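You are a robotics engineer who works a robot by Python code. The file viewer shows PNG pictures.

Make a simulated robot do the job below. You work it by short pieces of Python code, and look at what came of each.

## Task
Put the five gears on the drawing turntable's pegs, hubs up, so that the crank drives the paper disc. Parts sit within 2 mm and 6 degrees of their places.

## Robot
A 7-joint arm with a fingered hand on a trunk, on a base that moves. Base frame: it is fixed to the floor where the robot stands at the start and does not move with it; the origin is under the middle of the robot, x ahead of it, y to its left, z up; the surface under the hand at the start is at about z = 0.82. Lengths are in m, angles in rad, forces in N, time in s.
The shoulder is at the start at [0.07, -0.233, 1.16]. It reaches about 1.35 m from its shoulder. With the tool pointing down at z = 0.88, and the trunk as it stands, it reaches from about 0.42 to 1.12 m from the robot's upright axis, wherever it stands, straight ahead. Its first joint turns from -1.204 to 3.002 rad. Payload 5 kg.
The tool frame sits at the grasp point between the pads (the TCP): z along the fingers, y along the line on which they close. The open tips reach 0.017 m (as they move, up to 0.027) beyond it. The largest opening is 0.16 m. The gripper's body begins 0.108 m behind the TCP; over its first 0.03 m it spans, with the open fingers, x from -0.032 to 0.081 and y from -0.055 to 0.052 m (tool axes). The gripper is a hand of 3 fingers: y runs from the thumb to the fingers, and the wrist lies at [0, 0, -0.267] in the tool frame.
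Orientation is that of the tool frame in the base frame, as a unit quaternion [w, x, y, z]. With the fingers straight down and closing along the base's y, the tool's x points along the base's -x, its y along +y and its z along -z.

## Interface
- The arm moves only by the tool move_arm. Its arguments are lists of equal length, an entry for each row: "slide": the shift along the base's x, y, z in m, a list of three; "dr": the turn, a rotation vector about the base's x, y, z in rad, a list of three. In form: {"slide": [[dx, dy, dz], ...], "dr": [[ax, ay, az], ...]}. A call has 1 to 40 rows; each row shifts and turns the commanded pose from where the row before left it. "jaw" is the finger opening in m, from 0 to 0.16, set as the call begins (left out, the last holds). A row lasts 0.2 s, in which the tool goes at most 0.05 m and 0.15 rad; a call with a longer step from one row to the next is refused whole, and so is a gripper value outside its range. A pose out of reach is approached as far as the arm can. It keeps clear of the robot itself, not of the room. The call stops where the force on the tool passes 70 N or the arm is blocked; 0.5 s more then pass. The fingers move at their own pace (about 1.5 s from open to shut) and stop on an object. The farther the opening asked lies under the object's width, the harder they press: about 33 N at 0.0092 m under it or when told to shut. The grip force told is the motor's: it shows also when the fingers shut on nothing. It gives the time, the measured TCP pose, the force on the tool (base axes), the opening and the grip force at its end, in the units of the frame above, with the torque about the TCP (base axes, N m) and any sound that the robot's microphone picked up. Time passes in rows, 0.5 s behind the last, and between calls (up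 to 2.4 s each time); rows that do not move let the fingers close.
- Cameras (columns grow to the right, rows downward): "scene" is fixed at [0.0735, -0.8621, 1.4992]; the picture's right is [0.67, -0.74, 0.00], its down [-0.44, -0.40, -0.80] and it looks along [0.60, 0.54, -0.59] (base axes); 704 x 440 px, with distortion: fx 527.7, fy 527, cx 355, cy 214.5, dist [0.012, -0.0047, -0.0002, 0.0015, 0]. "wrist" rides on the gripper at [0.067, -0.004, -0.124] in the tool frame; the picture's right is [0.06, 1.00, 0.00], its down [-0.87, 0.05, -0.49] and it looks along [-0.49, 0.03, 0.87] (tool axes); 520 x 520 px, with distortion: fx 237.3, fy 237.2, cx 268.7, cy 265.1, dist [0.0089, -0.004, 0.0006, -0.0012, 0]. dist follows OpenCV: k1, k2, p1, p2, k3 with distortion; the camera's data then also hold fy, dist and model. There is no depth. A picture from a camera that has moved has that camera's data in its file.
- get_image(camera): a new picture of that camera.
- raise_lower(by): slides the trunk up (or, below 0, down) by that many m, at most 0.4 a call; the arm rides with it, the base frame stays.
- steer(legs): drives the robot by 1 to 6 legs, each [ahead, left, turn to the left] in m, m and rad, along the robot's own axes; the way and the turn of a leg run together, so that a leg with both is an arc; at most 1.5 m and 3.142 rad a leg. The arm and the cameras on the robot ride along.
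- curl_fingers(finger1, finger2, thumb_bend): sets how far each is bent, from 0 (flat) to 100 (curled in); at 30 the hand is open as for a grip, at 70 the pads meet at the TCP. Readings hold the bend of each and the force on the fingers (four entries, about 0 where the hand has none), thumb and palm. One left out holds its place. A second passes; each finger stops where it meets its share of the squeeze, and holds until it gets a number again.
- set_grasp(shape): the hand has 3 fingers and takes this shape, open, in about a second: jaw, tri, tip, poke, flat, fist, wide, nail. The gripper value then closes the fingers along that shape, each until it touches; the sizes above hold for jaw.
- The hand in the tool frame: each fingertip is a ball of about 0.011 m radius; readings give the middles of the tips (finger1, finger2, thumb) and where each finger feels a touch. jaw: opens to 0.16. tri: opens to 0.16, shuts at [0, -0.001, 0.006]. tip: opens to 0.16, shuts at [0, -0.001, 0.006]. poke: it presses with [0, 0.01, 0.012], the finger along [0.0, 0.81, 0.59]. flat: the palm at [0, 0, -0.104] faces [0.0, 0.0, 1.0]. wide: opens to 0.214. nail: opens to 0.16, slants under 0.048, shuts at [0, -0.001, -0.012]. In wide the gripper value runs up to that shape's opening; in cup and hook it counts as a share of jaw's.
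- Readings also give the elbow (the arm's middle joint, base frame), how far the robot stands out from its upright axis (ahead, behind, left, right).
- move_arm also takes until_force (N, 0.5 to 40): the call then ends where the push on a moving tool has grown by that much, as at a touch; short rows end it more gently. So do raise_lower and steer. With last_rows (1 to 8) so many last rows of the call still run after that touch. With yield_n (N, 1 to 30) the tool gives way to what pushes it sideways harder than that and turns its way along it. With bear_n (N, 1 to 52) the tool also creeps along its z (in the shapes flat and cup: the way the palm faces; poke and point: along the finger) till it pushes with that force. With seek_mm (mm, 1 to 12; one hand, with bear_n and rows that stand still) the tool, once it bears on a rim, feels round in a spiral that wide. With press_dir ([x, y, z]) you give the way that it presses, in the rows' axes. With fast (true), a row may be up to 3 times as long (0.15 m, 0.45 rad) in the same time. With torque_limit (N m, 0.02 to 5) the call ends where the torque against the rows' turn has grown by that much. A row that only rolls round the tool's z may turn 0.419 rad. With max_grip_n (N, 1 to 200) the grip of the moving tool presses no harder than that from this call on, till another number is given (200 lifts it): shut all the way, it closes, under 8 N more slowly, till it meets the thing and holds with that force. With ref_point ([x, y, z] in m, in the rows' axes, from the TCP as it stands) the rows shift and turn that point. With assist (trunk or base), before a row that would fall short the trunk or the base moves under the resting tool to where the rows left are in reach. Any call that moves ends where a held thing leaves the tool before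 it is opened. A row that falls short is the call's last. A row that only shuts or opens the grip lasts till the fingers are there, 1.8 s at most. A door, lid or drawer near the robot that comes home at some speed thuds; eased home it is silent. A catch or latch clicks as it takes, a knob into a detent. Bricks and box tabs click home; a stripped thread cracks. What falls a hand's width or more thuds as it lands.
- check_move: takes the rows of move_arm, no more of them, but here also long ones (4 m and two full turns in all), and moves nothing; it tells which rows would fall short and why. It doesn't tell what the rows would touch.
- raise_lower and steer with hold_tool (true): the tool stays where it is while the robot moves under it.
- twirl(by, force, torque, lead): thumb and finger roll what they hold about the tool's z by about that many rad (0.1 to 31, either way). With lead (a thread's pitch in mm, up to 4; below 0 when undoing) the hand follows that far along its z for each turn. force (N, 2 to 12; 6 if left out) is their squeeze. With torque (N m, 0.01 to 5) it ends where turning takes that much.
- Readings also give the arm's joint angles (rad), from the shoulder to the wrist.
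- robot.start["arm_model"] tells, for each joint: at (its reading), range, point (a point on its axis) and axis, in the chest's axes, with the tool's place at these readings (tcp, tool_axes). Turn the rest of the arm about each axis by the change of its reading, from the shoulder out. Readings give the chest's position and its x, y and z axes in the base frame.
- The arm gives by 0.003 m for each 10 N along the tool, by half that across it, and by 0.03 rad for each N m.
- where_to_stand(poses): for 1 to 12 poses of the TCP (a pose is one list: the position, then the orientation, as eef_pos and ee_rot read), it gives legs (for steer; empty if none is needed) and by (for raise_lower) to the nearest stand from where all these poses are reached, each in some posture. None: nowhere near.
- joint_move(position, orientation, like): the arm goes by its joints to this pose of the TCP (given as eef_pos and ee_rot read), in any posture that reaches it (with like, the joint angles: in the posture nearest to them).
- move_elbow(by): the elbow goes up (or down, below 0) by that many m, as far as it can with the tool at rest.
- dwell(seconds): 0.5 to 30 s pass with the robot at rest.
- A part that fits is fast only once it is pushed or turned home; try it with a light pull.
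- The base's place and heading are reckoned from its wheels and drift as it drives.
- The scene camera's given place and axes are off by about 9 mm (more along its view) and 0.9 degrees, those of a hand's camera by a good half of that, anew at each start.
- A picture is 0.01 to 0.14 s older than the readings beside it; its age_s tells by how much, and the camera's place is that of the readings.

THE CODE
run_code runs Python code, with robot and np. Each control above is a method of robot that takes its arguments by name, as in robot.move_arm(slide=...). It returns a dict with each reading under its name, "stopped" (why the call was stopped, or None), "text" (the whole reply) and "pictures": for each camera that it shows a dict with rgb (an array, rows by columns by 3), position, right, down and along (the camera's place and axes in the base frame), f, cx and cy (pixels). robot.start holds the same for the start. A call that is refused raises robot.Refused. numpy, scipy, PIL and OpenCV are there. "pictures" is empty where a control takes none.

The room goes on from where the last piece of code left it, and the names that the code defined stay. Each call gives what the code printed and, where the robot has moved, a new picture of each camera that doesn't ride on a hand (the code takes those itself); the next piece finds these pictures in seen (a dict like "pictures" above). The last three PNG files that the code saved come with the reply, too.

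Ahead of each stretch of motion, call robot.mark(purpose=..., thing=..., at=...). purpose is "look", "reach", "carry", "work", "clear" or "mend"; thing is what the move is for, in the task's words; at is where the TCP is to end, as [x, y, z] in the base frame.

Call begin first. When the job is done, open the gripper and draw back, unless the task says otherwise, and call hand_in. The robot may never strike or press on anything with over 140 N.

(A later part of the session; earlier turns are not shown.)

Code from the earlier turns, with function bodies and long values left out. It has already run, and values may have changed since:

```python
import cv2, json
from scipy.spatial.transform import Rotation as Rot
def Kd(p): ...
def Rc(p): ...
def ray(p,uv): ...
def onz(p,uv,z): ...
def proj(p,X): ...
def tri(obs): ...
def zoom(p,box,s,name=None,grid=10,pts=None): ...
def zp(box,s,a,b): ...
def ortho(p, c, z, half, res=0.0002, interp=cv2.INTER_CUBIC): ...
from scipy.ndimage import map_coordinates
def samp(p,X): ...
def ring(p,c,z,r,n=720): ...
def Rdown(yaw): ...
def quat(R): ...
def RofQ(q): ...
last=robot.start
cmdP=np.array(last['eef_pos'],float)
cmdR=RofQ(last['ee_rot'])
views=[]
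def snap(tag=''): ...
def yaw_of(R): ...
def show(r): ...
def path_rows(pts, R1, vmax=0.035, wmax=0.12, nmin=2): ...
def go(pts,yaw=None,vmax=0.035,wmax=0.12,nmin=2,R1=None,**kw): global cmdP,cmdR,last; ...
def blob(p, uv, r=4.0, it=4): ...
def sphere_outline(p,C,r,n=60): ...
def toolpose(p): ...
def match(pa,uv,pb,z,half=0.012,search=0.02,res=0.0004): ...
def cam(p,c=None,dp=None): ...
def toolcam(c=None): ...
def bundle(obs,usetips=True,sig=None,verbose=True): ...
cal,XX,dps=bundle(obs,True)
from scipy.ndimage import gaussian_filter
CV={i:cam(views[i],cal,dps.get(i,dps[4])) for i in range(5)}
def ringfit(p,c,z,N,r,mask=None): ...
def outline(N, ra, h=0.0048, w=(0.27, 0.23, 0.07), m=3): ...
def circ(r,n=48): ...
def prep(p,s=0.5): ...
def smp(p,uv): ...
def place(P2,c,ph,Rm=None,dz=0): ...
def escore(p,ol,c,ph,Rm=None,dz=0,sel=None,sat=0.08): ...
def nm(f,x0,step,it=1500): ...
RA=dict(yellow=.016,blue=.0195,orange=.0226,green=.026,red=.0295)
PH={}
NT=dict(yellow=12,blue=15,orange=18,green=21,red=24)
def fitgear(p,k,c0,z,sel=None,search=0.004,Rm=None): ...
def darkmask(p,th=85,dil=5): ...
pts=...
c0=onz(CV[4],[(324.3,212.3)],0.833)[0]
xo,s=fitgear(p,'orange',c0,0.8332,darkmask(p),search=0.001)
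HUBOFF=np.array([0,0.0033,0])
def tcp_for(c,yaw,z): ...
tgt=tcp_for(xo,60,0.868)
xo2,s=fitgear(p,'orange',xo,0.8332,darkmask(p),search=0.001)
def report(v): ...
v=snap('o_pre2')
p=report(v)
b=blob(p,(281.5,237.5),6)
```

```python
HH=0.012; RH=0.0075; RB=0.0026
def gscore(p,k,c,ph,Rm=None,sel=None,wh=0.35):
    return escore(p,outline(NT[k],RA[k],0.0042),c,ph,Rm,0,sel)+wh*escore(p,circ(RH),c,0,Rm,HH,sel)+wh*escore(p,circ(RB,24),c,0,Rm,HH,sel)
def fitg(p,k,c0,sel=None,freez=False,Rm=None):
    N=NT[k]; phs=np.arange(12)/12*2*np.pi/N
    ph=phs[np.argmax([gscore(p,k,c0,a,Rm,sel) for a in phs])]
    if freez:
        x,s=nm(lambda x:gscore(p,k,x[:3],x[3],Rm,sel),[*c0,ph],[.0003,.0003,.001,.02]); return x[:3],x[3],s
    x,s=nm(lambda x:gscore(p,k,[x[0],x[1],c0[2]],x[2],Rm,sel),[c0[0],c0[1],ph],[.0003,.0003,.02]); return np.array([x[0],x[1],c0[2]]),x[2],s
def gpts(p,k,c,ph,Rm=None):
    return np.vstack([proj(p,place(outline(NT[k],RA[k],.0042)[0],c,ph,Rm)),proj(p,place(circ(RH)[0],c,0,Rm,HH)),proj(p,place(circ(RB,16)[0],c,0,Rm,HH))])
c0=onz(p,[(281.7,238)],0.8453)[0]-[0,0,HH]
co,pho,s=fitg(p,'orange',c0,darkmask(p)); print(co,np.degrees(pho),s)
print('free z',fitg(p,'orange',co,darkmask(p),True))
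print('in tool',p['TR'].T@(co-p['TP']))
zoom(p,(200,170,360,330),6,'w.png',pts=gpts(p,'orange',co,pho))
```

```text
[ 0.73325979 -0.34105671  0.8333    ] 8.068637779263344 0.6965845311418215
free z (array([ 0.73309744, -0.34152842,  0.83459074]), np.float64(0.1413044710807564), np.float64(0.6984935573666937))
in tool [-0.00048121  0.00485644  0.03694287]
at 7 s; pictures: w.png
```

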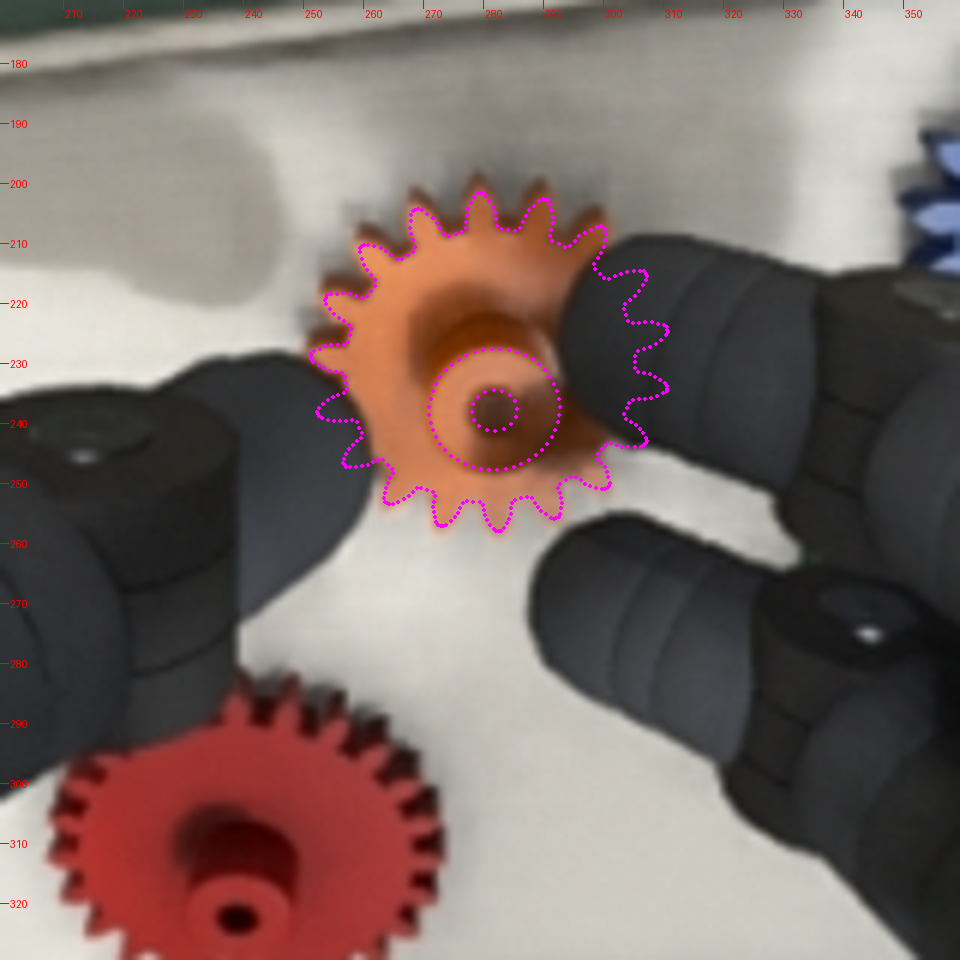

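```python
gt=p['TR'].T@(co-p['TP']); d=p['TR']@np.array([gt[0]-HUBOFF[0],gt[1]-HUBOFF[1],0]); print(d)
c_before=cmdP.copy()
sl=[[d[0]/2,d[1]/2,-0.004]]*2+[[0,0,-0.003]]*2+[[0,0,-0.0015]]*8
def rows(sl,dr=None,**kw):
    global cmdP,cmdR,last
    dr=dr or [[0,0,0]]*len(sl)
    last=robot.move_arm(slide=[list(map(float,s)) for s in sl],dr=[list(map(float,s)) for s in dr],**kw)
    if last['stopped'] or 'bear_n' in kw: cmdP=np.array(last['eef_pos'],float); cmdR=RofQ(last['ee_rot'])
    else:
        cmdP=cmdP+np.sum(sl,0)
        for r in dr: cmdR=Rot.from_rotvec(r)*cmdR
    show(last); return last
rows(sl,until_force=2.5); print(last['text'])
v=snap('o_touch'); p=report(v)
co2,pho2,s=fitg(p,'orange',co,darkmask(p)); print(co2,np.degrees(pho2),s,'in tool',p['TR'].T@(co2-p['TP']))
zoom(p,(200,170,360,330),6,'w.png',pts=gpts(p,'orange',co2,pho2))
```

```text
[-1.10863400e-03  1.19372505e-03 -3.67042285e-06]
t 9.4 pos [0.7354, -0.3445, 0.8506] cmd [ 0.7354 -0.3445  0.8506] yaw 60.16 zax [ 0.001  -0.0017 -1.    ] F [-1.0, 0.3, 1.3] T [0.04, 0.07, -0.02] w 0.0169 gf 0.0 stop stopped in row 11: the force on the tool changed by as much as was asked; the commanded pose now lies on the row's line, as far along as the tool got
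time: 9.4
eef_pos: [0.7354, -0.3445, 0.8506]
ee_rot: [0.0, -0.501, 0.865, -0.001]
wrist_force: [-1.0, 0.3, 1.3]
wrist_torque: [0.04, 0.07, -0.02]
width: 0.0169
gripper_force: 0.0
shape: jaw
bend: [66.0, 66.0, 66.0]
finger forces: [0.0, 1.6, 0.0, 0.0, 0.0, 0.0]
fingertips: [[0.0156, 0.0192, 0.0056], [-0.0159, 0.0187, 0.0066], [0.0001, -0.0198, 0.0044]]
touch: [-, [-0.0104, 0.0166, 0.0194], -]
joint angles: [2.103, 0.812, -2.234, 1.888, -1.216, 0.251, -0.047]
elbow: [0.434, -0.62, 1.3443]
joints allow a turn about the tool's z of: [2.967, -2.967]
trunk travel left (down, up): [-0.55, 0.39]
robot x, y, heading: [0.0017, 0.0009, 0.003]
stands out: [0.807, 0.28, 0.28, 0.726]
chest position: [0.0056, -0.0053, 1.1592]
chest axes: [[1.0, 0.0, -0.0042], [0.0, 1.0, 0.0045], [0.0042, -0.0045, 1.0]]
stopped in row 11: the force on the tool changed by as much as was asked; the commanded pose now lies on the row's line, as far along as the tool got
o_touch age 0.043 camTP [ 0.7353 -0.3412  0.8512] eef [ 0.7354 -0.3445  0.8506] cmd [ 0.7354 -0.3445  0.8506] zax [ 1.0e-04 -1.2e-03 -1.0e+00] yaw 60.08
[ 0.73257326 -0.3390464   0.8333    ] 7.906808685503295 0.6624535110178903 in tool [-0.00053071  0.00341523  0.01792638]
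at 9 s; pictures: scene, w.png
```

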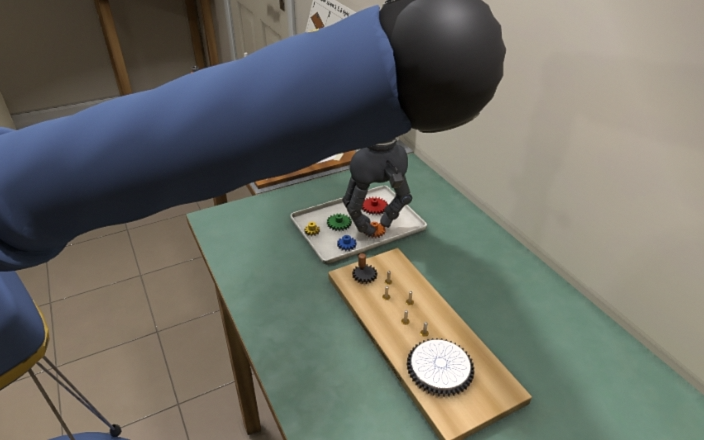

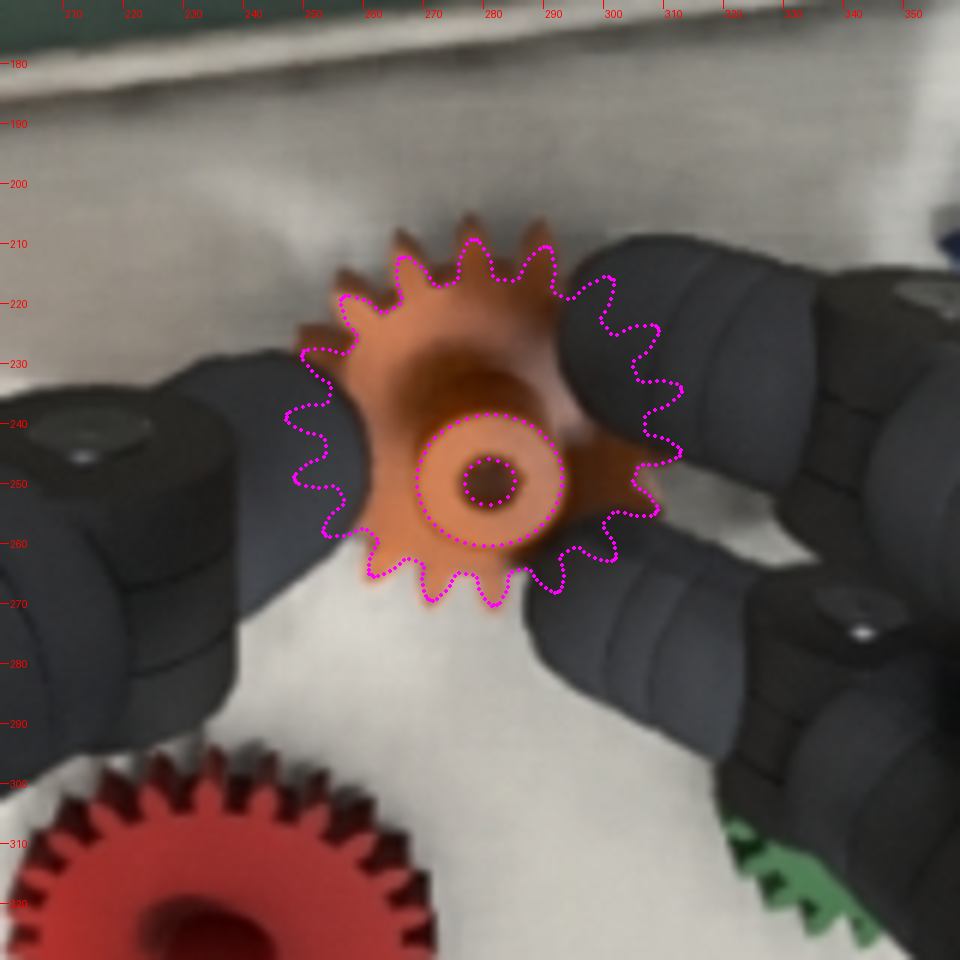

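```python
rows([[0,0,0]]*2,jaw=0.0,max_grip_n=12); print(last['text'])
v=snap('o_grip'); p=report(v)
co2,pho2,s=fitg(p,'orange',p['TP']+p['TR']@np.array([0,0.0033,0.018]),darkmask(p),True); print(co2,np.degrees(pho2),s,'in tool',p['TR'].T@(co2-p['TP']))
zoom(p,(200,170,360,330),6,'w.png',pts=gpts(p,'orange',co2,pho2))
```

```text
t 10.7 pos [0.7342, -0.343, 0.8502] cmd [ 0.7354 -0.3445  0.8506] yaw 60.16 zax [ 0.001  -0.0017 -1.    ] F [0.6, -0.2, 0.1] T [-0.04, -0.04, 0.01] w 0.0054 gf 8.6 stop None
time: 10.7
eef_pos: [0.7342, -0.343, 0.8502]
ee_rot: [0.0, -0.501, 0.865, -0.001]
wrist_force: [0.6, -0.2, 0.1]
mean force: [-0.31, -0.16, 1.67]
wrist_torque: [-0.04, -0.04, 0.01]
width: 0.0054
gripper_force: 8.6
shape: jaw
bend: [71.0, 69.0, 68.0]
finger forces: [0.6, 3.1, 0.0, 0.1, 3.0, 0.0]
fingertips: [[0.0152, 0.007, 0.0051], [-0.0153, 0.0133, 0.0069], [-0.0002, -0.0131, 0.003]]
touch: [[0.006, 0.0055, 0.0062], [-0.0084, 0.0078, 0.0062], [0.0, -0.004, 0.0061]]
joint angles: [2.101, 0.81, -2.234, 1.888, -1.216, 0.251, -0.045]
elbow: [0.434, -0.62, 1.3443]
joints allow a turn about the tool's z of: [2.967, -2.967]
trunk travel left (down, up): [-0.55, 0.39]
robot x, y, heading: [0.0017, 0.0009, 0.003]
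stands out: [0.804, 0.28, 0.28, 0.726]
chest position: [0.0058, -0.0054, 1.1591]
chest axes: [[1.0, 0.0, -0.0043], [0.0, 1.0, 0.0046], [0.0043, -0.0046, 1.0]]
o_grip age 0.048 camTP [ 0.7354 -0.3437  0.8516] eef [ 0.7342 -0.343   0.8502] cmd [ 0.7354 -0.3445  0.8506] zax [ 0.0017 -0.0012 -1.    ] yaw 60.21
[ 0.73174435 -0.3433616   0.83984571] 1.777595391170916 0.3444778823733776 in tool [0.00151199 0.00339305 0.01172266]
at 11 s; pictures: scene, w.png
```

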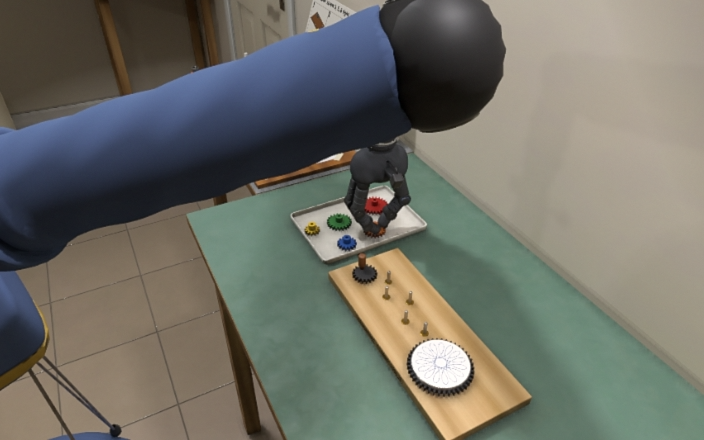

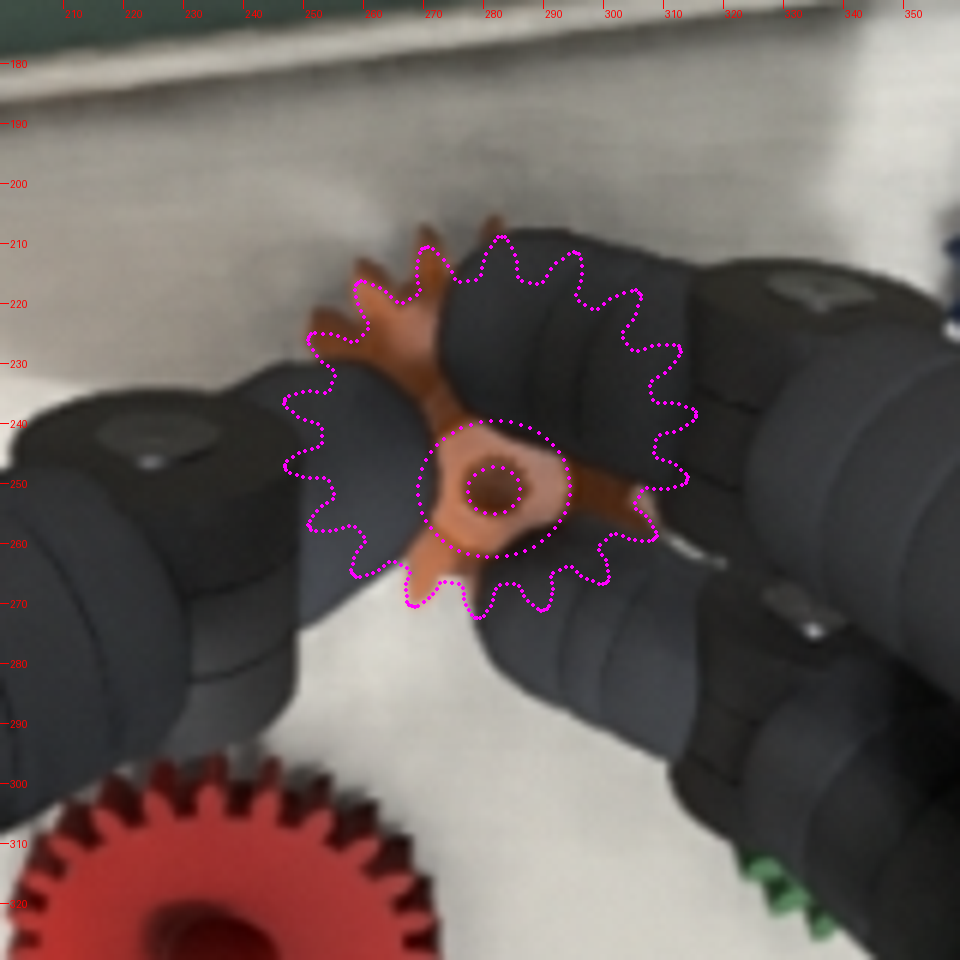

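```python
robot.mark(purpose='carry',thing='orange gear',at=[0.575,-0.58,0.86])
rows([[0,0,0.002],[0,0,0.005],[0,0,0.008],[0,0,0.005]],max_grip_n=16); print(last['text'])
v=snap('o_lift'); p=report(v)
zoom(p,(200,170,360,330),6,'w.png')
```

```text
t 11.9 pos [0.736, -0.3447, 0.8609] cmd [ 0.736  -0.3447  0.8609] yaw 60.16 zax [ 0.001  -0.0017 -1.    ] F [-0.1, 0.4, -0.7] T [0.02, 0.01, -0.03] w 0.0 gf 12.6 stop stopped in row 4: the held thing left the tool; the commanded pose is now the measured one
time: 11.9
eef_pos: [0.736, -0.3447, 0.8609]
ee_rot: [0.0, -0.501, 0.865, -0.001]
wrist_force: [-0.1, 0.4, -0.7]
wrist_torque: [0.02, 0.01, -0.03]
width: 0.0
gripper_force: 12.6
shape: jaw
bend: [72.0, 72.0, 72.0]
finger forces: [0.1, 0.0, 0.0, 0.1, 0.0, 0.1]
fingertips: [[0.0155, 0.0039, 0.005], [-0.0151, 0.0056, 0.0032], [0.0007, -0.0078, 0.0029]]
joint angles: [2.114, 0.813, -2.224, 1.888, -1.234, 0.264, -0.051]
elbow: [0.4318, -0.6215, 1.3509]
joints allow a turn about the tool's z of: [2.967, -2.967]
trunk travel left (down, up): [-0.55, 0.39]
robot x, y, heading: [0.0017, 0.0009, 0.003]
stands out: [0.801, 0.28, 0.28, 0.727]
chest position: [0.006, -0.0056, 1.1592]
chest axes: [[1.0, 0.0, -0.0045], [0.0, 1.0, 0.0047], [0.0045, -0.0047, 1.0]]
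stopped in row 4: the held thing left the tool; the commanded pose is now the measured one
o_lift age 0.034 camTP [ 0.7364 -0.3439  0.8618] eef [ 0.736  -0.3447  0.8609] cmd [ 0.736  -0.3447  0.8609] zax [ 9.0e-04 -1.7e-03 -1.0e+00] yaw 60.13
at 12 s; pictures: scene, w.png
```

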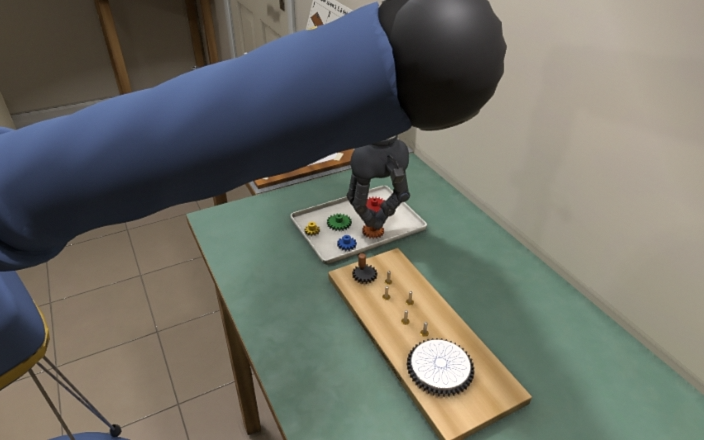

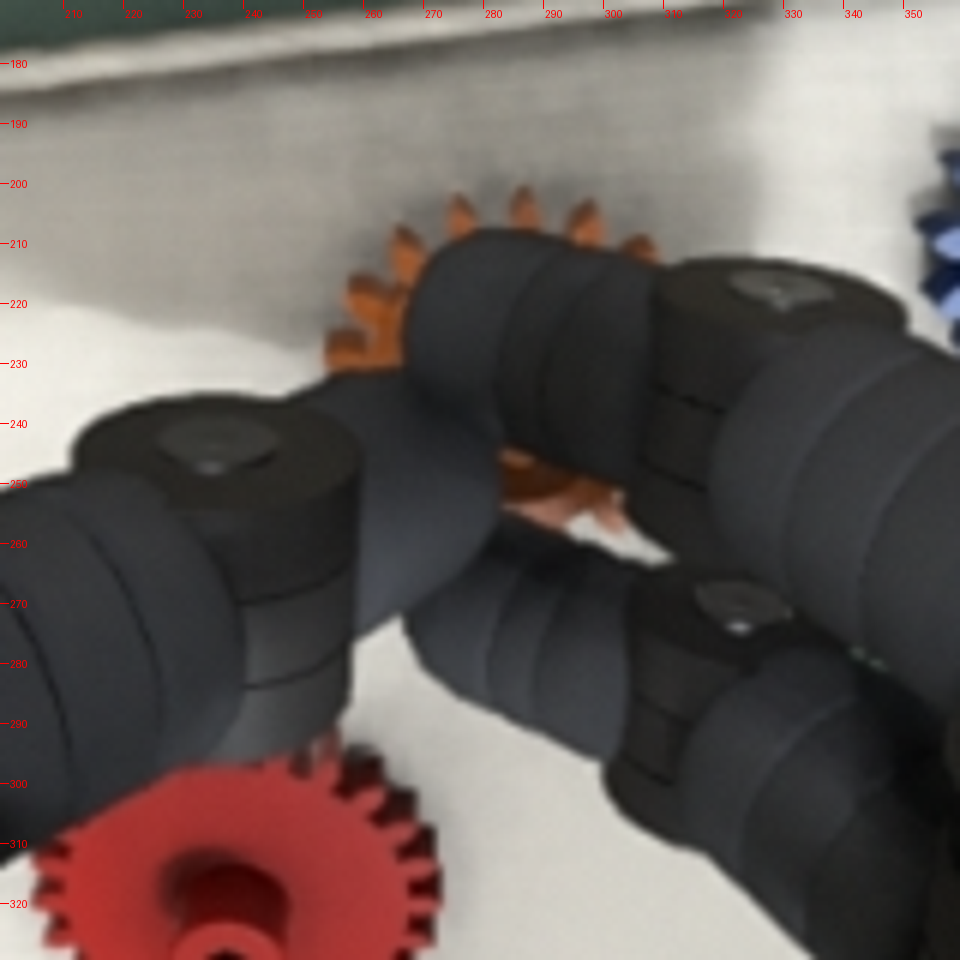

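```python
robot.mark(purpose='mend',thing='orange gear',at=[0.736,-0.344,0.885])
go([0.736,-0.3447,0.885],vmax=0.02)
last=robot.set_grasp(shape='nail'); print(last['text'])
rows([[0,0,0]],jaw=0.03); print(last['text'])
v=snap('nail'); p=report(v)
q=dict(p); q['rgb']=(255*(p['rgb']/255.)**0.7).astype(np.uint8)
zoom(q,(160,150,400,370),5,'w.png')
S1=robot.get_image(camera='scene')['pictures']['scene']; q=dict(S1); q['rgb']=(255*(S1['rgb']/255.)**0.7).astype(np.uint8); zoom(q,(320,140,440,260),8,'s.png')
```

```text
t 13.0 pos [0.7345, -0.3431, 0.8855] cmd [ 0.736  -0.3447  0.885 ] yaw 60.16 zax [ 0.001  -0.0017 -1.    ] F [0.0, 0.8, 0.2] T [0.02, 0.01, 0.0] w 0.0 gf 15.5 stop None
time: 13.9
eef_pos: [0.7343, -0.3431, 0.8854]
ee_rot: [0.0, -0.501, 0.865, -0.001]
wrist_force: [0.5, -0.8, 0.3]
wrist_torque: [-0.03, 0.01, -0.04]
width: 0.1601
gripper_force: 0.2
shape: nail
bend: [34.0, 34.0, 32.0]
finger forces: [0.0, 0.1, 0.0, 0.0, 0.1, 0.0]
fingertips: [[0.0152, 0.0812, 0.0097], [-0.0156, 0.0825, 0.0102], [0.0004, -0.0854, 0.0085]]
joint angles: [2.14, 0.817, -2.21, 1.887, -1.264, 0.29, -0.056]
elbow: [0.428, -0.6205, 1.36]
trunk travel left (down, up): [-0.55, 0.39]
robot x, y, heading: [0.0017, 0.0009, 0.003]
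stands out: [0.829, 0.28, 0.28, 0.727]
chest position: [0.0057, -0.0054, 1.1592]
chest axes: [[1.0, 0.0, -0.0042], [0.0, 1.0, 0.0046], [0.0042, -0.0046, 1.0]]
t 16.8 pos [0.7343, -0.3432, 0.8854] cmd [ 0.736  -0.3447  0.885 ] yaw 60.16 zax [ 0.001  -0.0017 -1.    ] F [0.4, -0.2, -0.6] T [0.01, -0.01, -0.02] w 0.0308 gf 0.1 stop None
time: 16.8
eef_pos: [0.7343, -0.3432, 0.8854]
ee_rot: [0.0, -0.501, 0.865, -0.001]
wrist_force: [0.4, -0.2, -0.6]
mean force: [0.02, -0.05, 0.17]
wrist_torque: [0.01, -0.01, -0.02]
width: 0.0308
gripper_force: 0.1
shape: nail
bend: [68.0, 68.0, 53.0]
finger forces: [0.1, 0.0, 0.1, 0.0, 0.0, 0.0]
fingertips: [[0.0149, 0.0251, -0.0121], [-0.0156, 0.0259, -0.0124], [0.0001, -0.0269, -0.013]]
joint angles: [2.14, 0.817, -2.21, 1.887, -1.264, 0.29, -0.056]
elbow: [0.428, -0.6205, 1.36]
joints allow a turn about the tool's z of: [2.967, -2.967]
trunk travel left (down, up): [-0.55, 0.39]
robot x, y, heading: [0.0017, 0.0009, 0.003]
stands out: [0.82, 0.28, 0.28, 0.728]
chest position: [0.0057, -0.0054, 1.1592]
chest axes: [[1.0, 0.0, -0.0042], [0.0, 1.0, 0.0046], [0.0042, -0.0046, 1.0]]
nail age 0.021 camTP [ 0.7357 -0.3448  0.8866] eef [ 0.7343 -0.3432  0.8854] cmd [ 0.736  -0.3447  0.885 ] zax [ 6.0e-04 -2.1e-03 -1.0e+00] yaw 60.01
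at 17 s; pictures: scene, w.png, s.png
```

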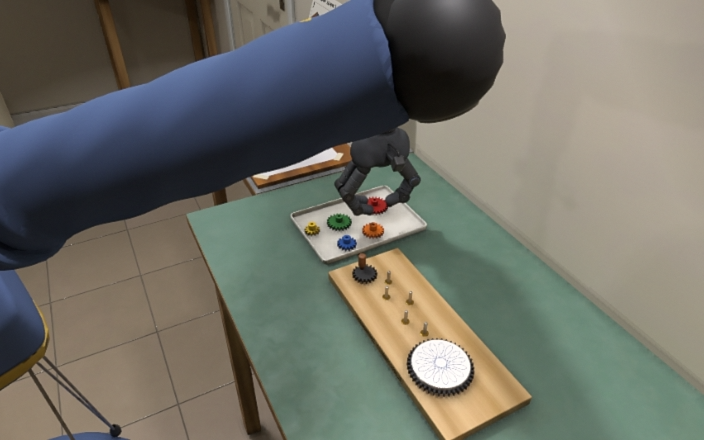

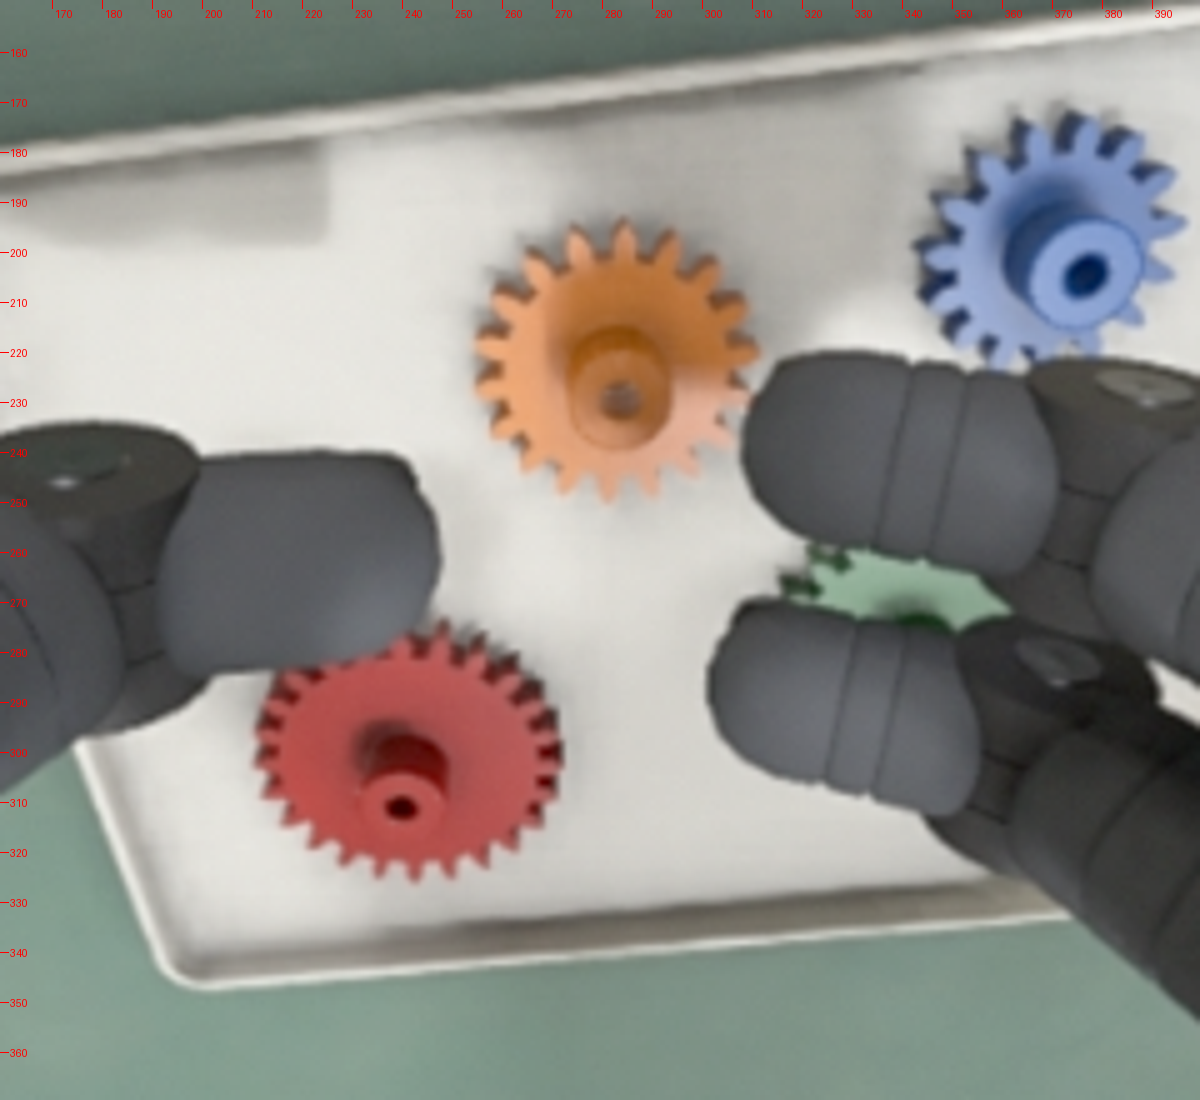

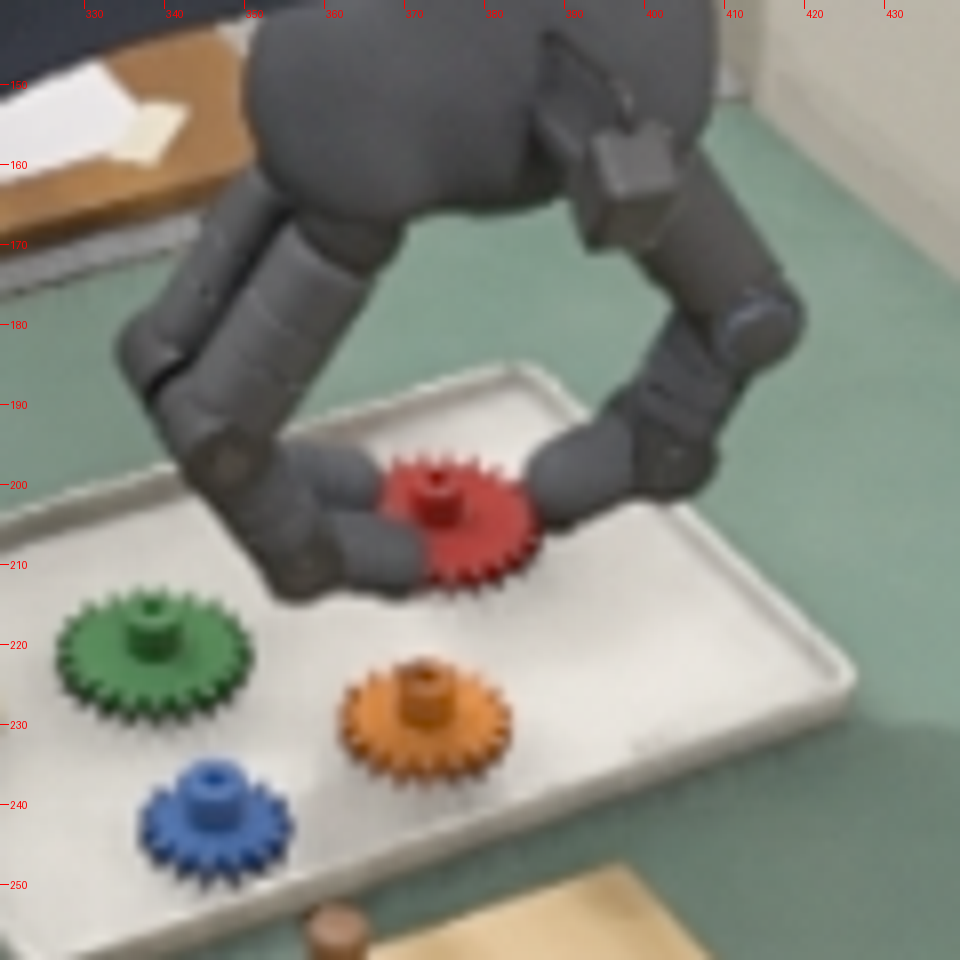

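```python
tc=toolcam()
def onx(uv,x):
    r=ray(tc,[uv])[0]; o=tc['position']; return o+r*(x-o[0])/r[0]
for x in (0.010,0.012,0.014): print('thumb cap',onx((178.3,242.2),x).round(4),'f1 cap',onx((388,226.7),0.015+x).round(4),'f2 cap',onx((371,281.3),-0.015+x).round(4))
print('jaw pose: thumb',onx((212,242.5),.012).round(4),'f1',onx((357,218.5),0.027).round(4))
c0=onz(p,[(283.5,229.2)],0.8453)[0]-[0,0,HH]
co,pho,s=fitg(p,'orange',c0,darkmask(p)); gt=p['TR'].T@(co-p['TP']); print(co,np.degrees(pho),s,'tool',gt)
for k,uv in (('blue',(376.5,204)),('red',(239.7,310.6))):
    b=blob(p,uv,6); X=onz(p,[b],0.8453)[0]; print(k,X-XX[k],p['TR'].T@(X-p['TP']))
pts=np.vstack([sphere_outline(tc,t,0.011) for t in v['tips']]+[gpts(p,'orange',co,pho)])
q=dict(p); q['rgb']=(255*(p['rgb']/255.)**0.7).astype(np.uint8)
zoom(q,(160,180,400,330),6,'w.png',pts=pts)
```

```text
thumb cap [ 0.01   -0.0518 -0.0137] f1 cap [ 0.025   0.0539 -0.0139] f2 cap [-0.005   0.052  -0.0182]
thumb cap [ 0.012  -0.0501 -0.018 ] f1 cap [ 0.027   0.0506 -0.0199] f2 cap [-0.003   0.0502 -0.0214]
thumb cap [ 0.014  -0.0485 -0.0223] f1 cap [ 0.029   0.0473 -0.0259] f2 cap [-0.001   0.0484 -0.0246]
jaw pose: thumb [ 0.012  -0.0339 -0.0162] f1 [ 0.027   0.0391 -0.0099]
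[ 0.73025516 -0.34094576  0.8333    ] 1.2201201097577872 0.8351412426299094 tool [-0.00072785  0.00673569  0.05327996]
blue [ 1.24757741e-04  5.56964797e-04 -3.18037631e-05] [0.02226893 0.07126324 0.04121461]
red [ 0.00079297  0.00046558 -0.00018013] [-0.08125345 -0.02569832  0.04120712]
at 17 s; pictures: w.png
```

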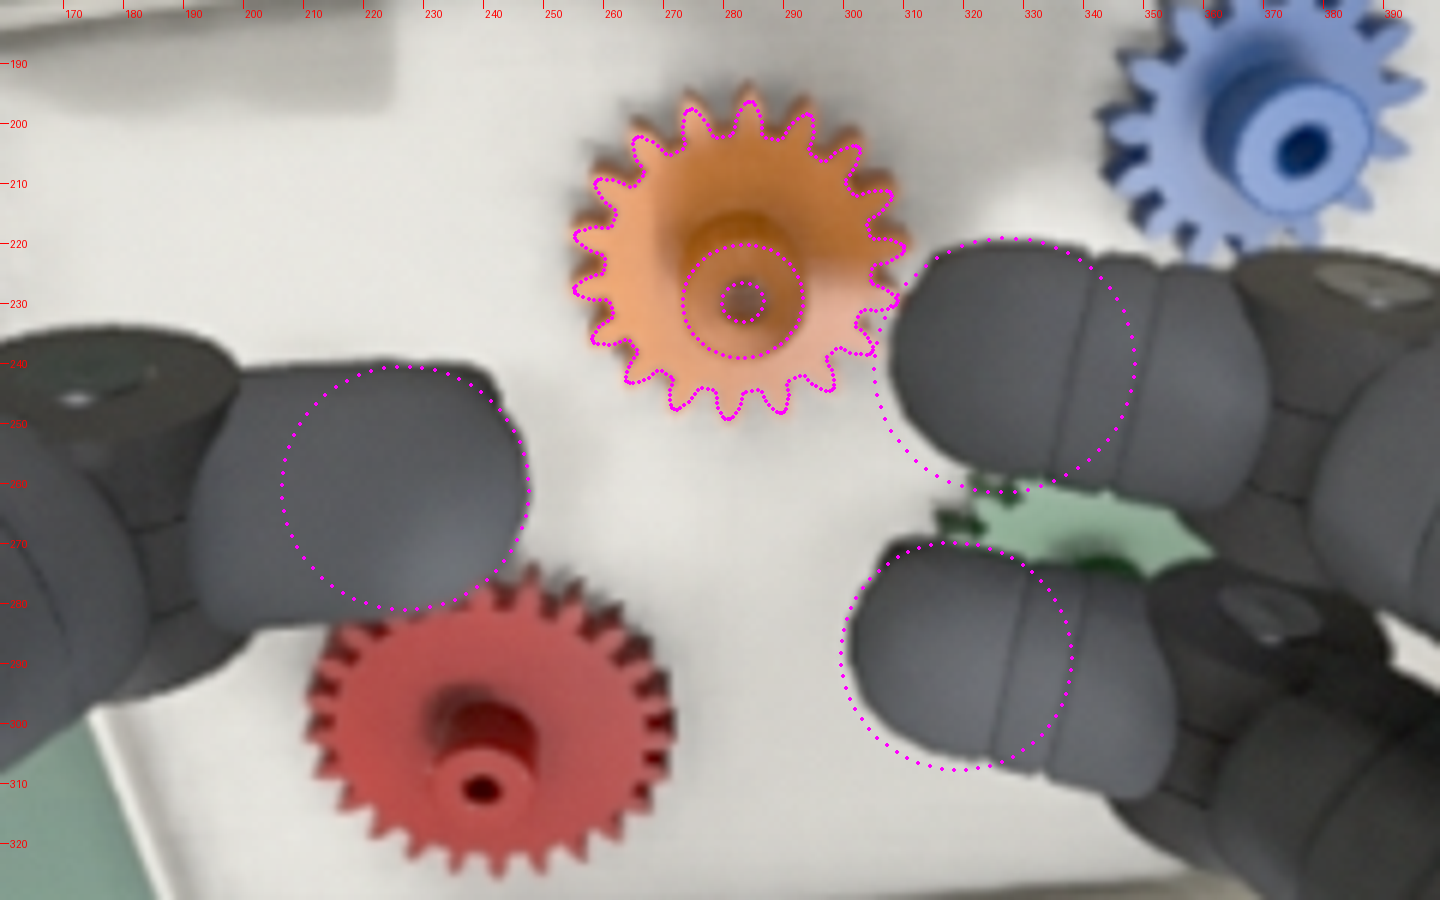

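```python
HUBOFF=np.array([0,0.0031,0]); ZF=-0.0012
d=p['TR']@np.array([gt[0]-HUBOFF[0],gt[1]-HUBOFF[1],0])
robot.mark(purpose='mend',thing='orange gear',at=[float(cmdP[0]+d[0]),float(cmdP[1]+d[1]),0.832])
go([cmdP+d+[0,0,-0.01],cmdP+d+[0,0,-(gt[2]-ZF)+0.016]],jaw=0.016,vmax=0.02)
v=snap('o_pre3'); p=report(v); print(last['fingertips'])
co,pho,s=fitg(p,'orange',co,darkmask(p)); gt=p['TR'].T@(co-p['TP']); print(co,np.degrees(pho),s,'tool',gt)
zoom(p,(180,170,400,330),5,'w.png',pts=gpts(p,'orange',co,pho))
```

```text
t 17.8 pos [0.7334, -0.3429, 0.8477] cmd [ 0.7332 -0.3423  0.8465] yaw 60.16 zax [ 0.001  -0.0017 -1.    ] F [0.7, 0.1, 0.3] T [0.0, 0.06, 0.0] w 0.0177 gf 0.0 stop None
o_pre3 age 0.035 camTP [ 0.734  -0.3432  0.8469] eef [ 0.7334 -0.3429  0.8477] cmd [ 0.7332 -0.3423  0.8465] zax [ 6.e-04 -9.e-04 -1.e+00] yaw 60.06
[[0.0139, 0.0184, -0.012], [-0.015, 0.0182, -0.0126], [0.0005, -0.0208, -0.015]]
[ 0.73071048 -0.34161162  0.8333    ] 1.5173789176429153 0.7004707971239327 tool [0.00031867 0.00367174 0.01356007]
at 18 s; pictures: scene, w.png
```

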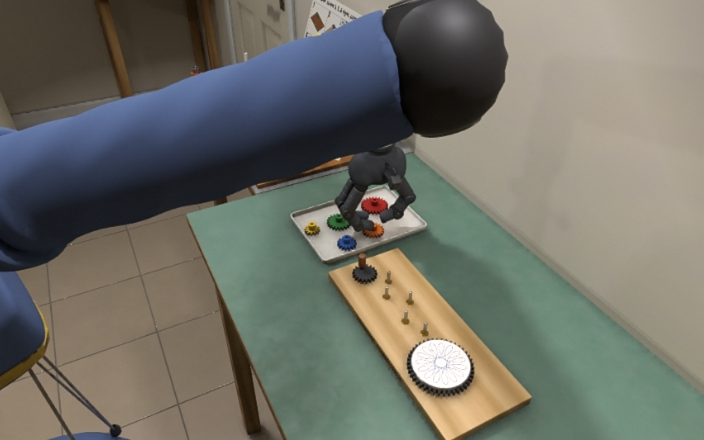

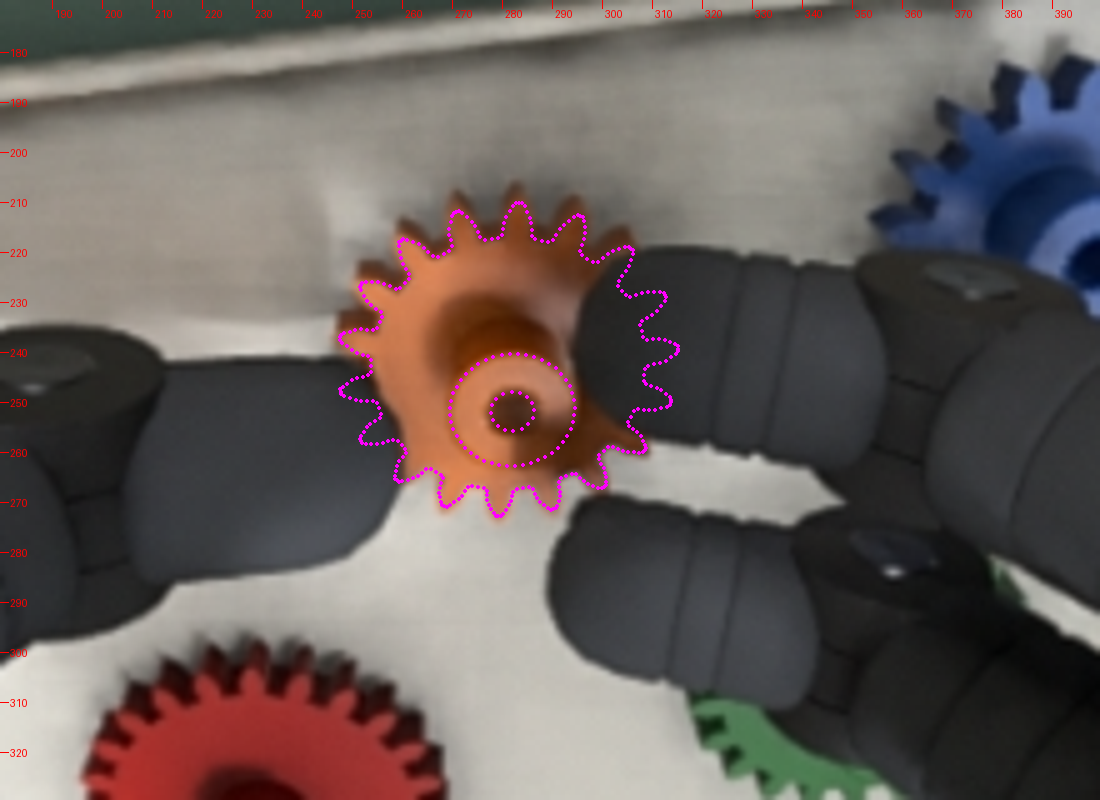

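```python
d=p['TR']@np.array([gt[0]-HUBOFF[0],gt[1]-HUBOFF[1],0])
rows([[d[0]/2,d[1]/2,-0.004]]*2+[[0,0,-0.003]]+[[0,0,-0.0015]]*7,until_force=3)
print(last['text'].split('joint angles')[0].split('bend')[1])
v=snap('o_touch2'); p=report(v)
co,pho,s=fitg(p,'orange',co,darkmask(p)); gt=p['TR'].T@(co-p['TP']); print(co,np.degrees(pho),s,'tool',gt)
zoom(p,(180,170,400,330),5,'w0.png',pts=gpts(p,'orange',co,pho))
def fing(): print('   bend'+last['text'].split('joint angles')[0].split('bend')[1].replace('\n',' | '))
if last['stopped']:
    rows([[0,0,0]]*3,jaw=0.0,max_grip_n=8,bear_n=3); fing(); print(last['text'].split('chest axes')[1])
    v=snap('o_grip2'); p=report(v)
    zoom(p,(180,170,400,330),5,'w.png')
```

```text
t 20.1 pos [0.7308, -0.3421, 0.8314] cmd [ 0.7308 -0.3421  0.8314] yaw 60.16 zax [ 0.001  -0.0017 -1.    ] F [-0.7, 0.8, -1.5] T [0.0, -0.01, 0.03] w 0.0157 gf 0.1 stop stopped in row 9: the force on the tool changed by as much as was asked; the commanded pose now lies on the row's line, as far along as the tool got
: [71.0, 71.0, 57.0]
finger forces: [0.0, 0.1, 0.0, 0.0, 0.1, 0.0]
fingertips: [[0.0154, 0.0189, -0.011], [-0.0145, 0.0191, -0.0104], [0.0006, -0.0203, -0.0127]]

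o_touch2 age 0.031 camTP [ 0.7313 -0.3418  0.8318] eef [ 0.7308 -0.3421  0.8314] cmd [ 0.7308 -0.3421  0.8314] zax [-9.0e-04 -1.9e-03 -1.0e+00] yaw 59.98
[ 0.72939378 -0.34025354  0.8333    ] 1.0271151156346996 0.6569756441523629 tool [-0.00038167  0.00247191 -0.00154337]
t 21.7 pos [0.7316, -0.3427, 0.8308] cmd [ 0.7316 -0.3427  0.8308] yaw 60.16 zax [ 0.001  -0.0017 -1.    ] F [0.0, 0.0, 2.2] T [0.07, -0.02, 0.03] w 0.0017 gf 8.2 stop None
   bend: [75.0, 74.0, 85.0] | finger forces: [2.0, 7.0, 0.0, 0.0, 6.0, 0.0] | fingertips: [[0.0155, 0.0085, -0.0122], [-0.0149, 0.0107, -0.0122], [0.0004, -0.0129, -0.0138]] | touch: [[0.0064, 0.0067, -0.0117], [-0.0115, 0.0079, -0.009], [-0.0025, -0.0041, -0.0131]] | 
: [[1.0, 0.0, -0.0041], [0.0, 1.0, 0.0045], [0.0041, -0.0045, 1.0]]
o_grip2 age 0.022 camTP [ 0.7319 -0.3419  0.8314] eef [ 0.7316 -0.3427  0.8308] cmd [ 0.7316 -0.3427  0.8308] zax [ 5.e-04 -3.e-04 -1.e+00] yaw 60.15
at 22 s; pictures: scene, w0.png, w.png
```

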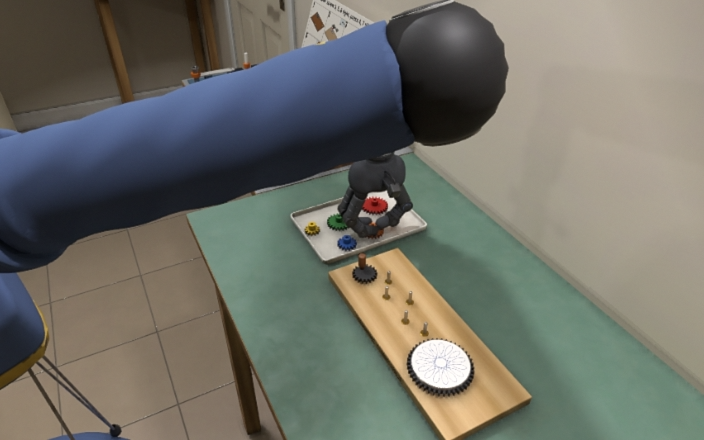

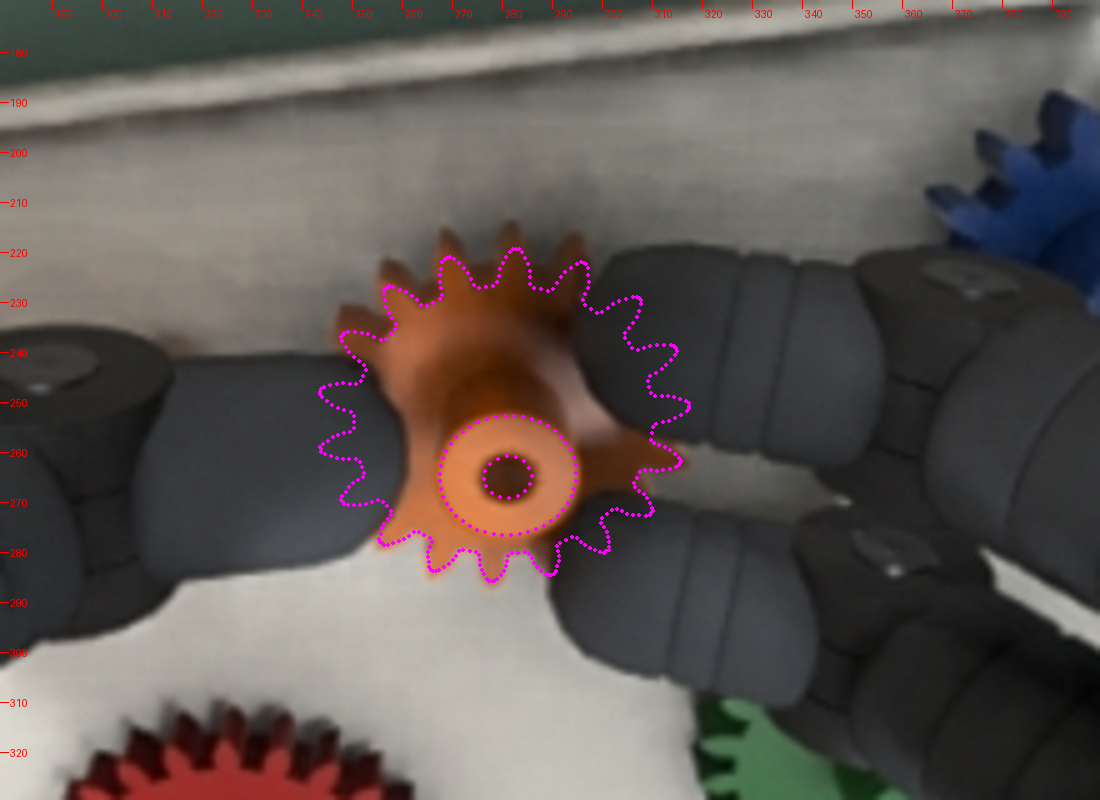

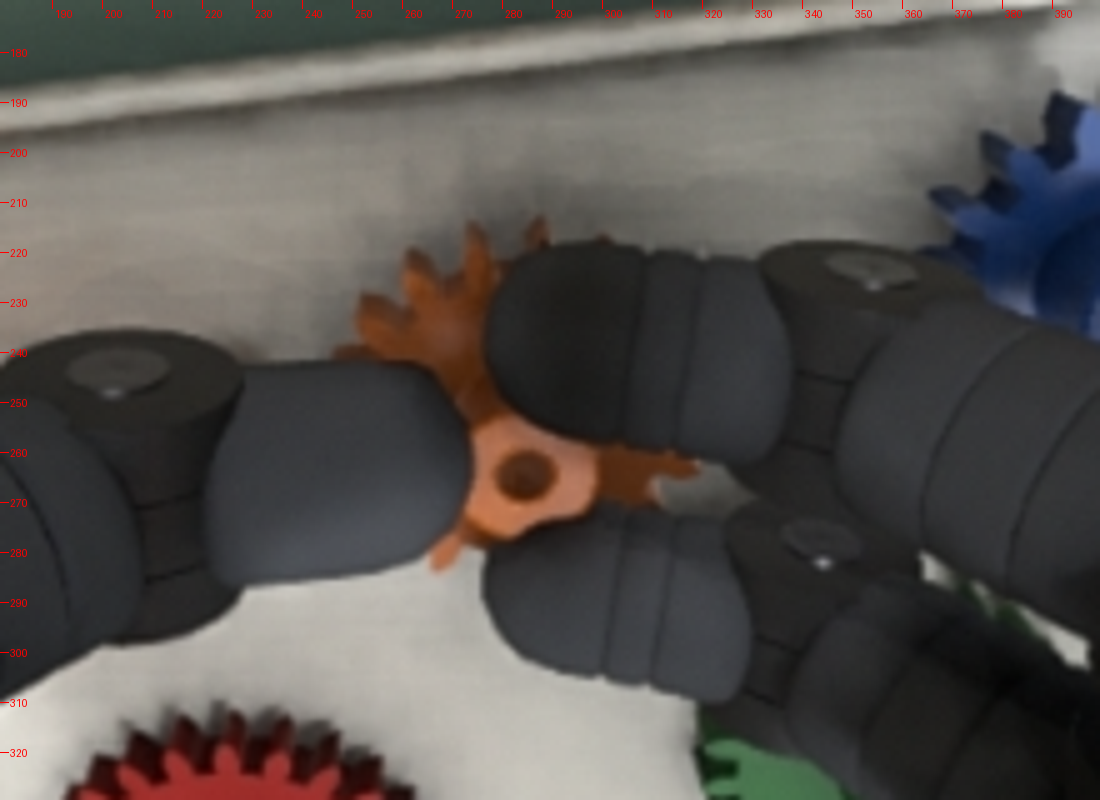

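```python
robot.mark(purpose='carry',thing='orange gear',at=[0.575,-0.58,0.845])
rows([[0,0,0.003],[0,0,0.006],[0,0,0.008],[0,0,0.005]]); fing()
v=snap('o_lift2'); p=report(v)
zoom(p,(180,170,400,330),5,'w.png')
S1=robot.get_image(camera='scene')['pictures']['scene']; q=dict(S1); q['rgb']=(255*(S1['rgb']/255.)**0.7).astype(np.uint8); zoom(q,(330,180,420,260),10,'s.png')
```

```text
t 22.8 pos [0.73, -0.3417, 0.8516] cmd [ 0.7316 -0.3427  0.8528] yaw 60.16 zax [ 0.001  -0.0017 -1.    ] F [0.1, 0.1, 0.1] T [-0.03, 0.01, 0.02] w 0.0007 gf 6.2 stop None
   bend: [75.0, 74.0, 85.0] | finger forces: [2.0, 5.1, 0.0, 0.0, 5.5, 0.0] | fingertips: [[0.0155, 0.0085, -0.0122], [-0.0155, 0.0111, -0.0111], [-0.0003, -0.0127, -0.0133]] | touch: [[0.0063, 0.0069, -0.0122], [-0.008, 0.006, -0.0116], [-0.002, -0.0041, -0.0111]] | 
o_lift2 age 0.04 camTP [ 0.7314 -0.3414  0.8525] eef [ 0.73   -0.3417  0.8516] cmd [ 0.7316 -0.3427  0.8528] zax [ 0.0021 -0.0012 -1.    ] yaw 60.11
at 23 s; pictures: scene, w.png, s.png
```

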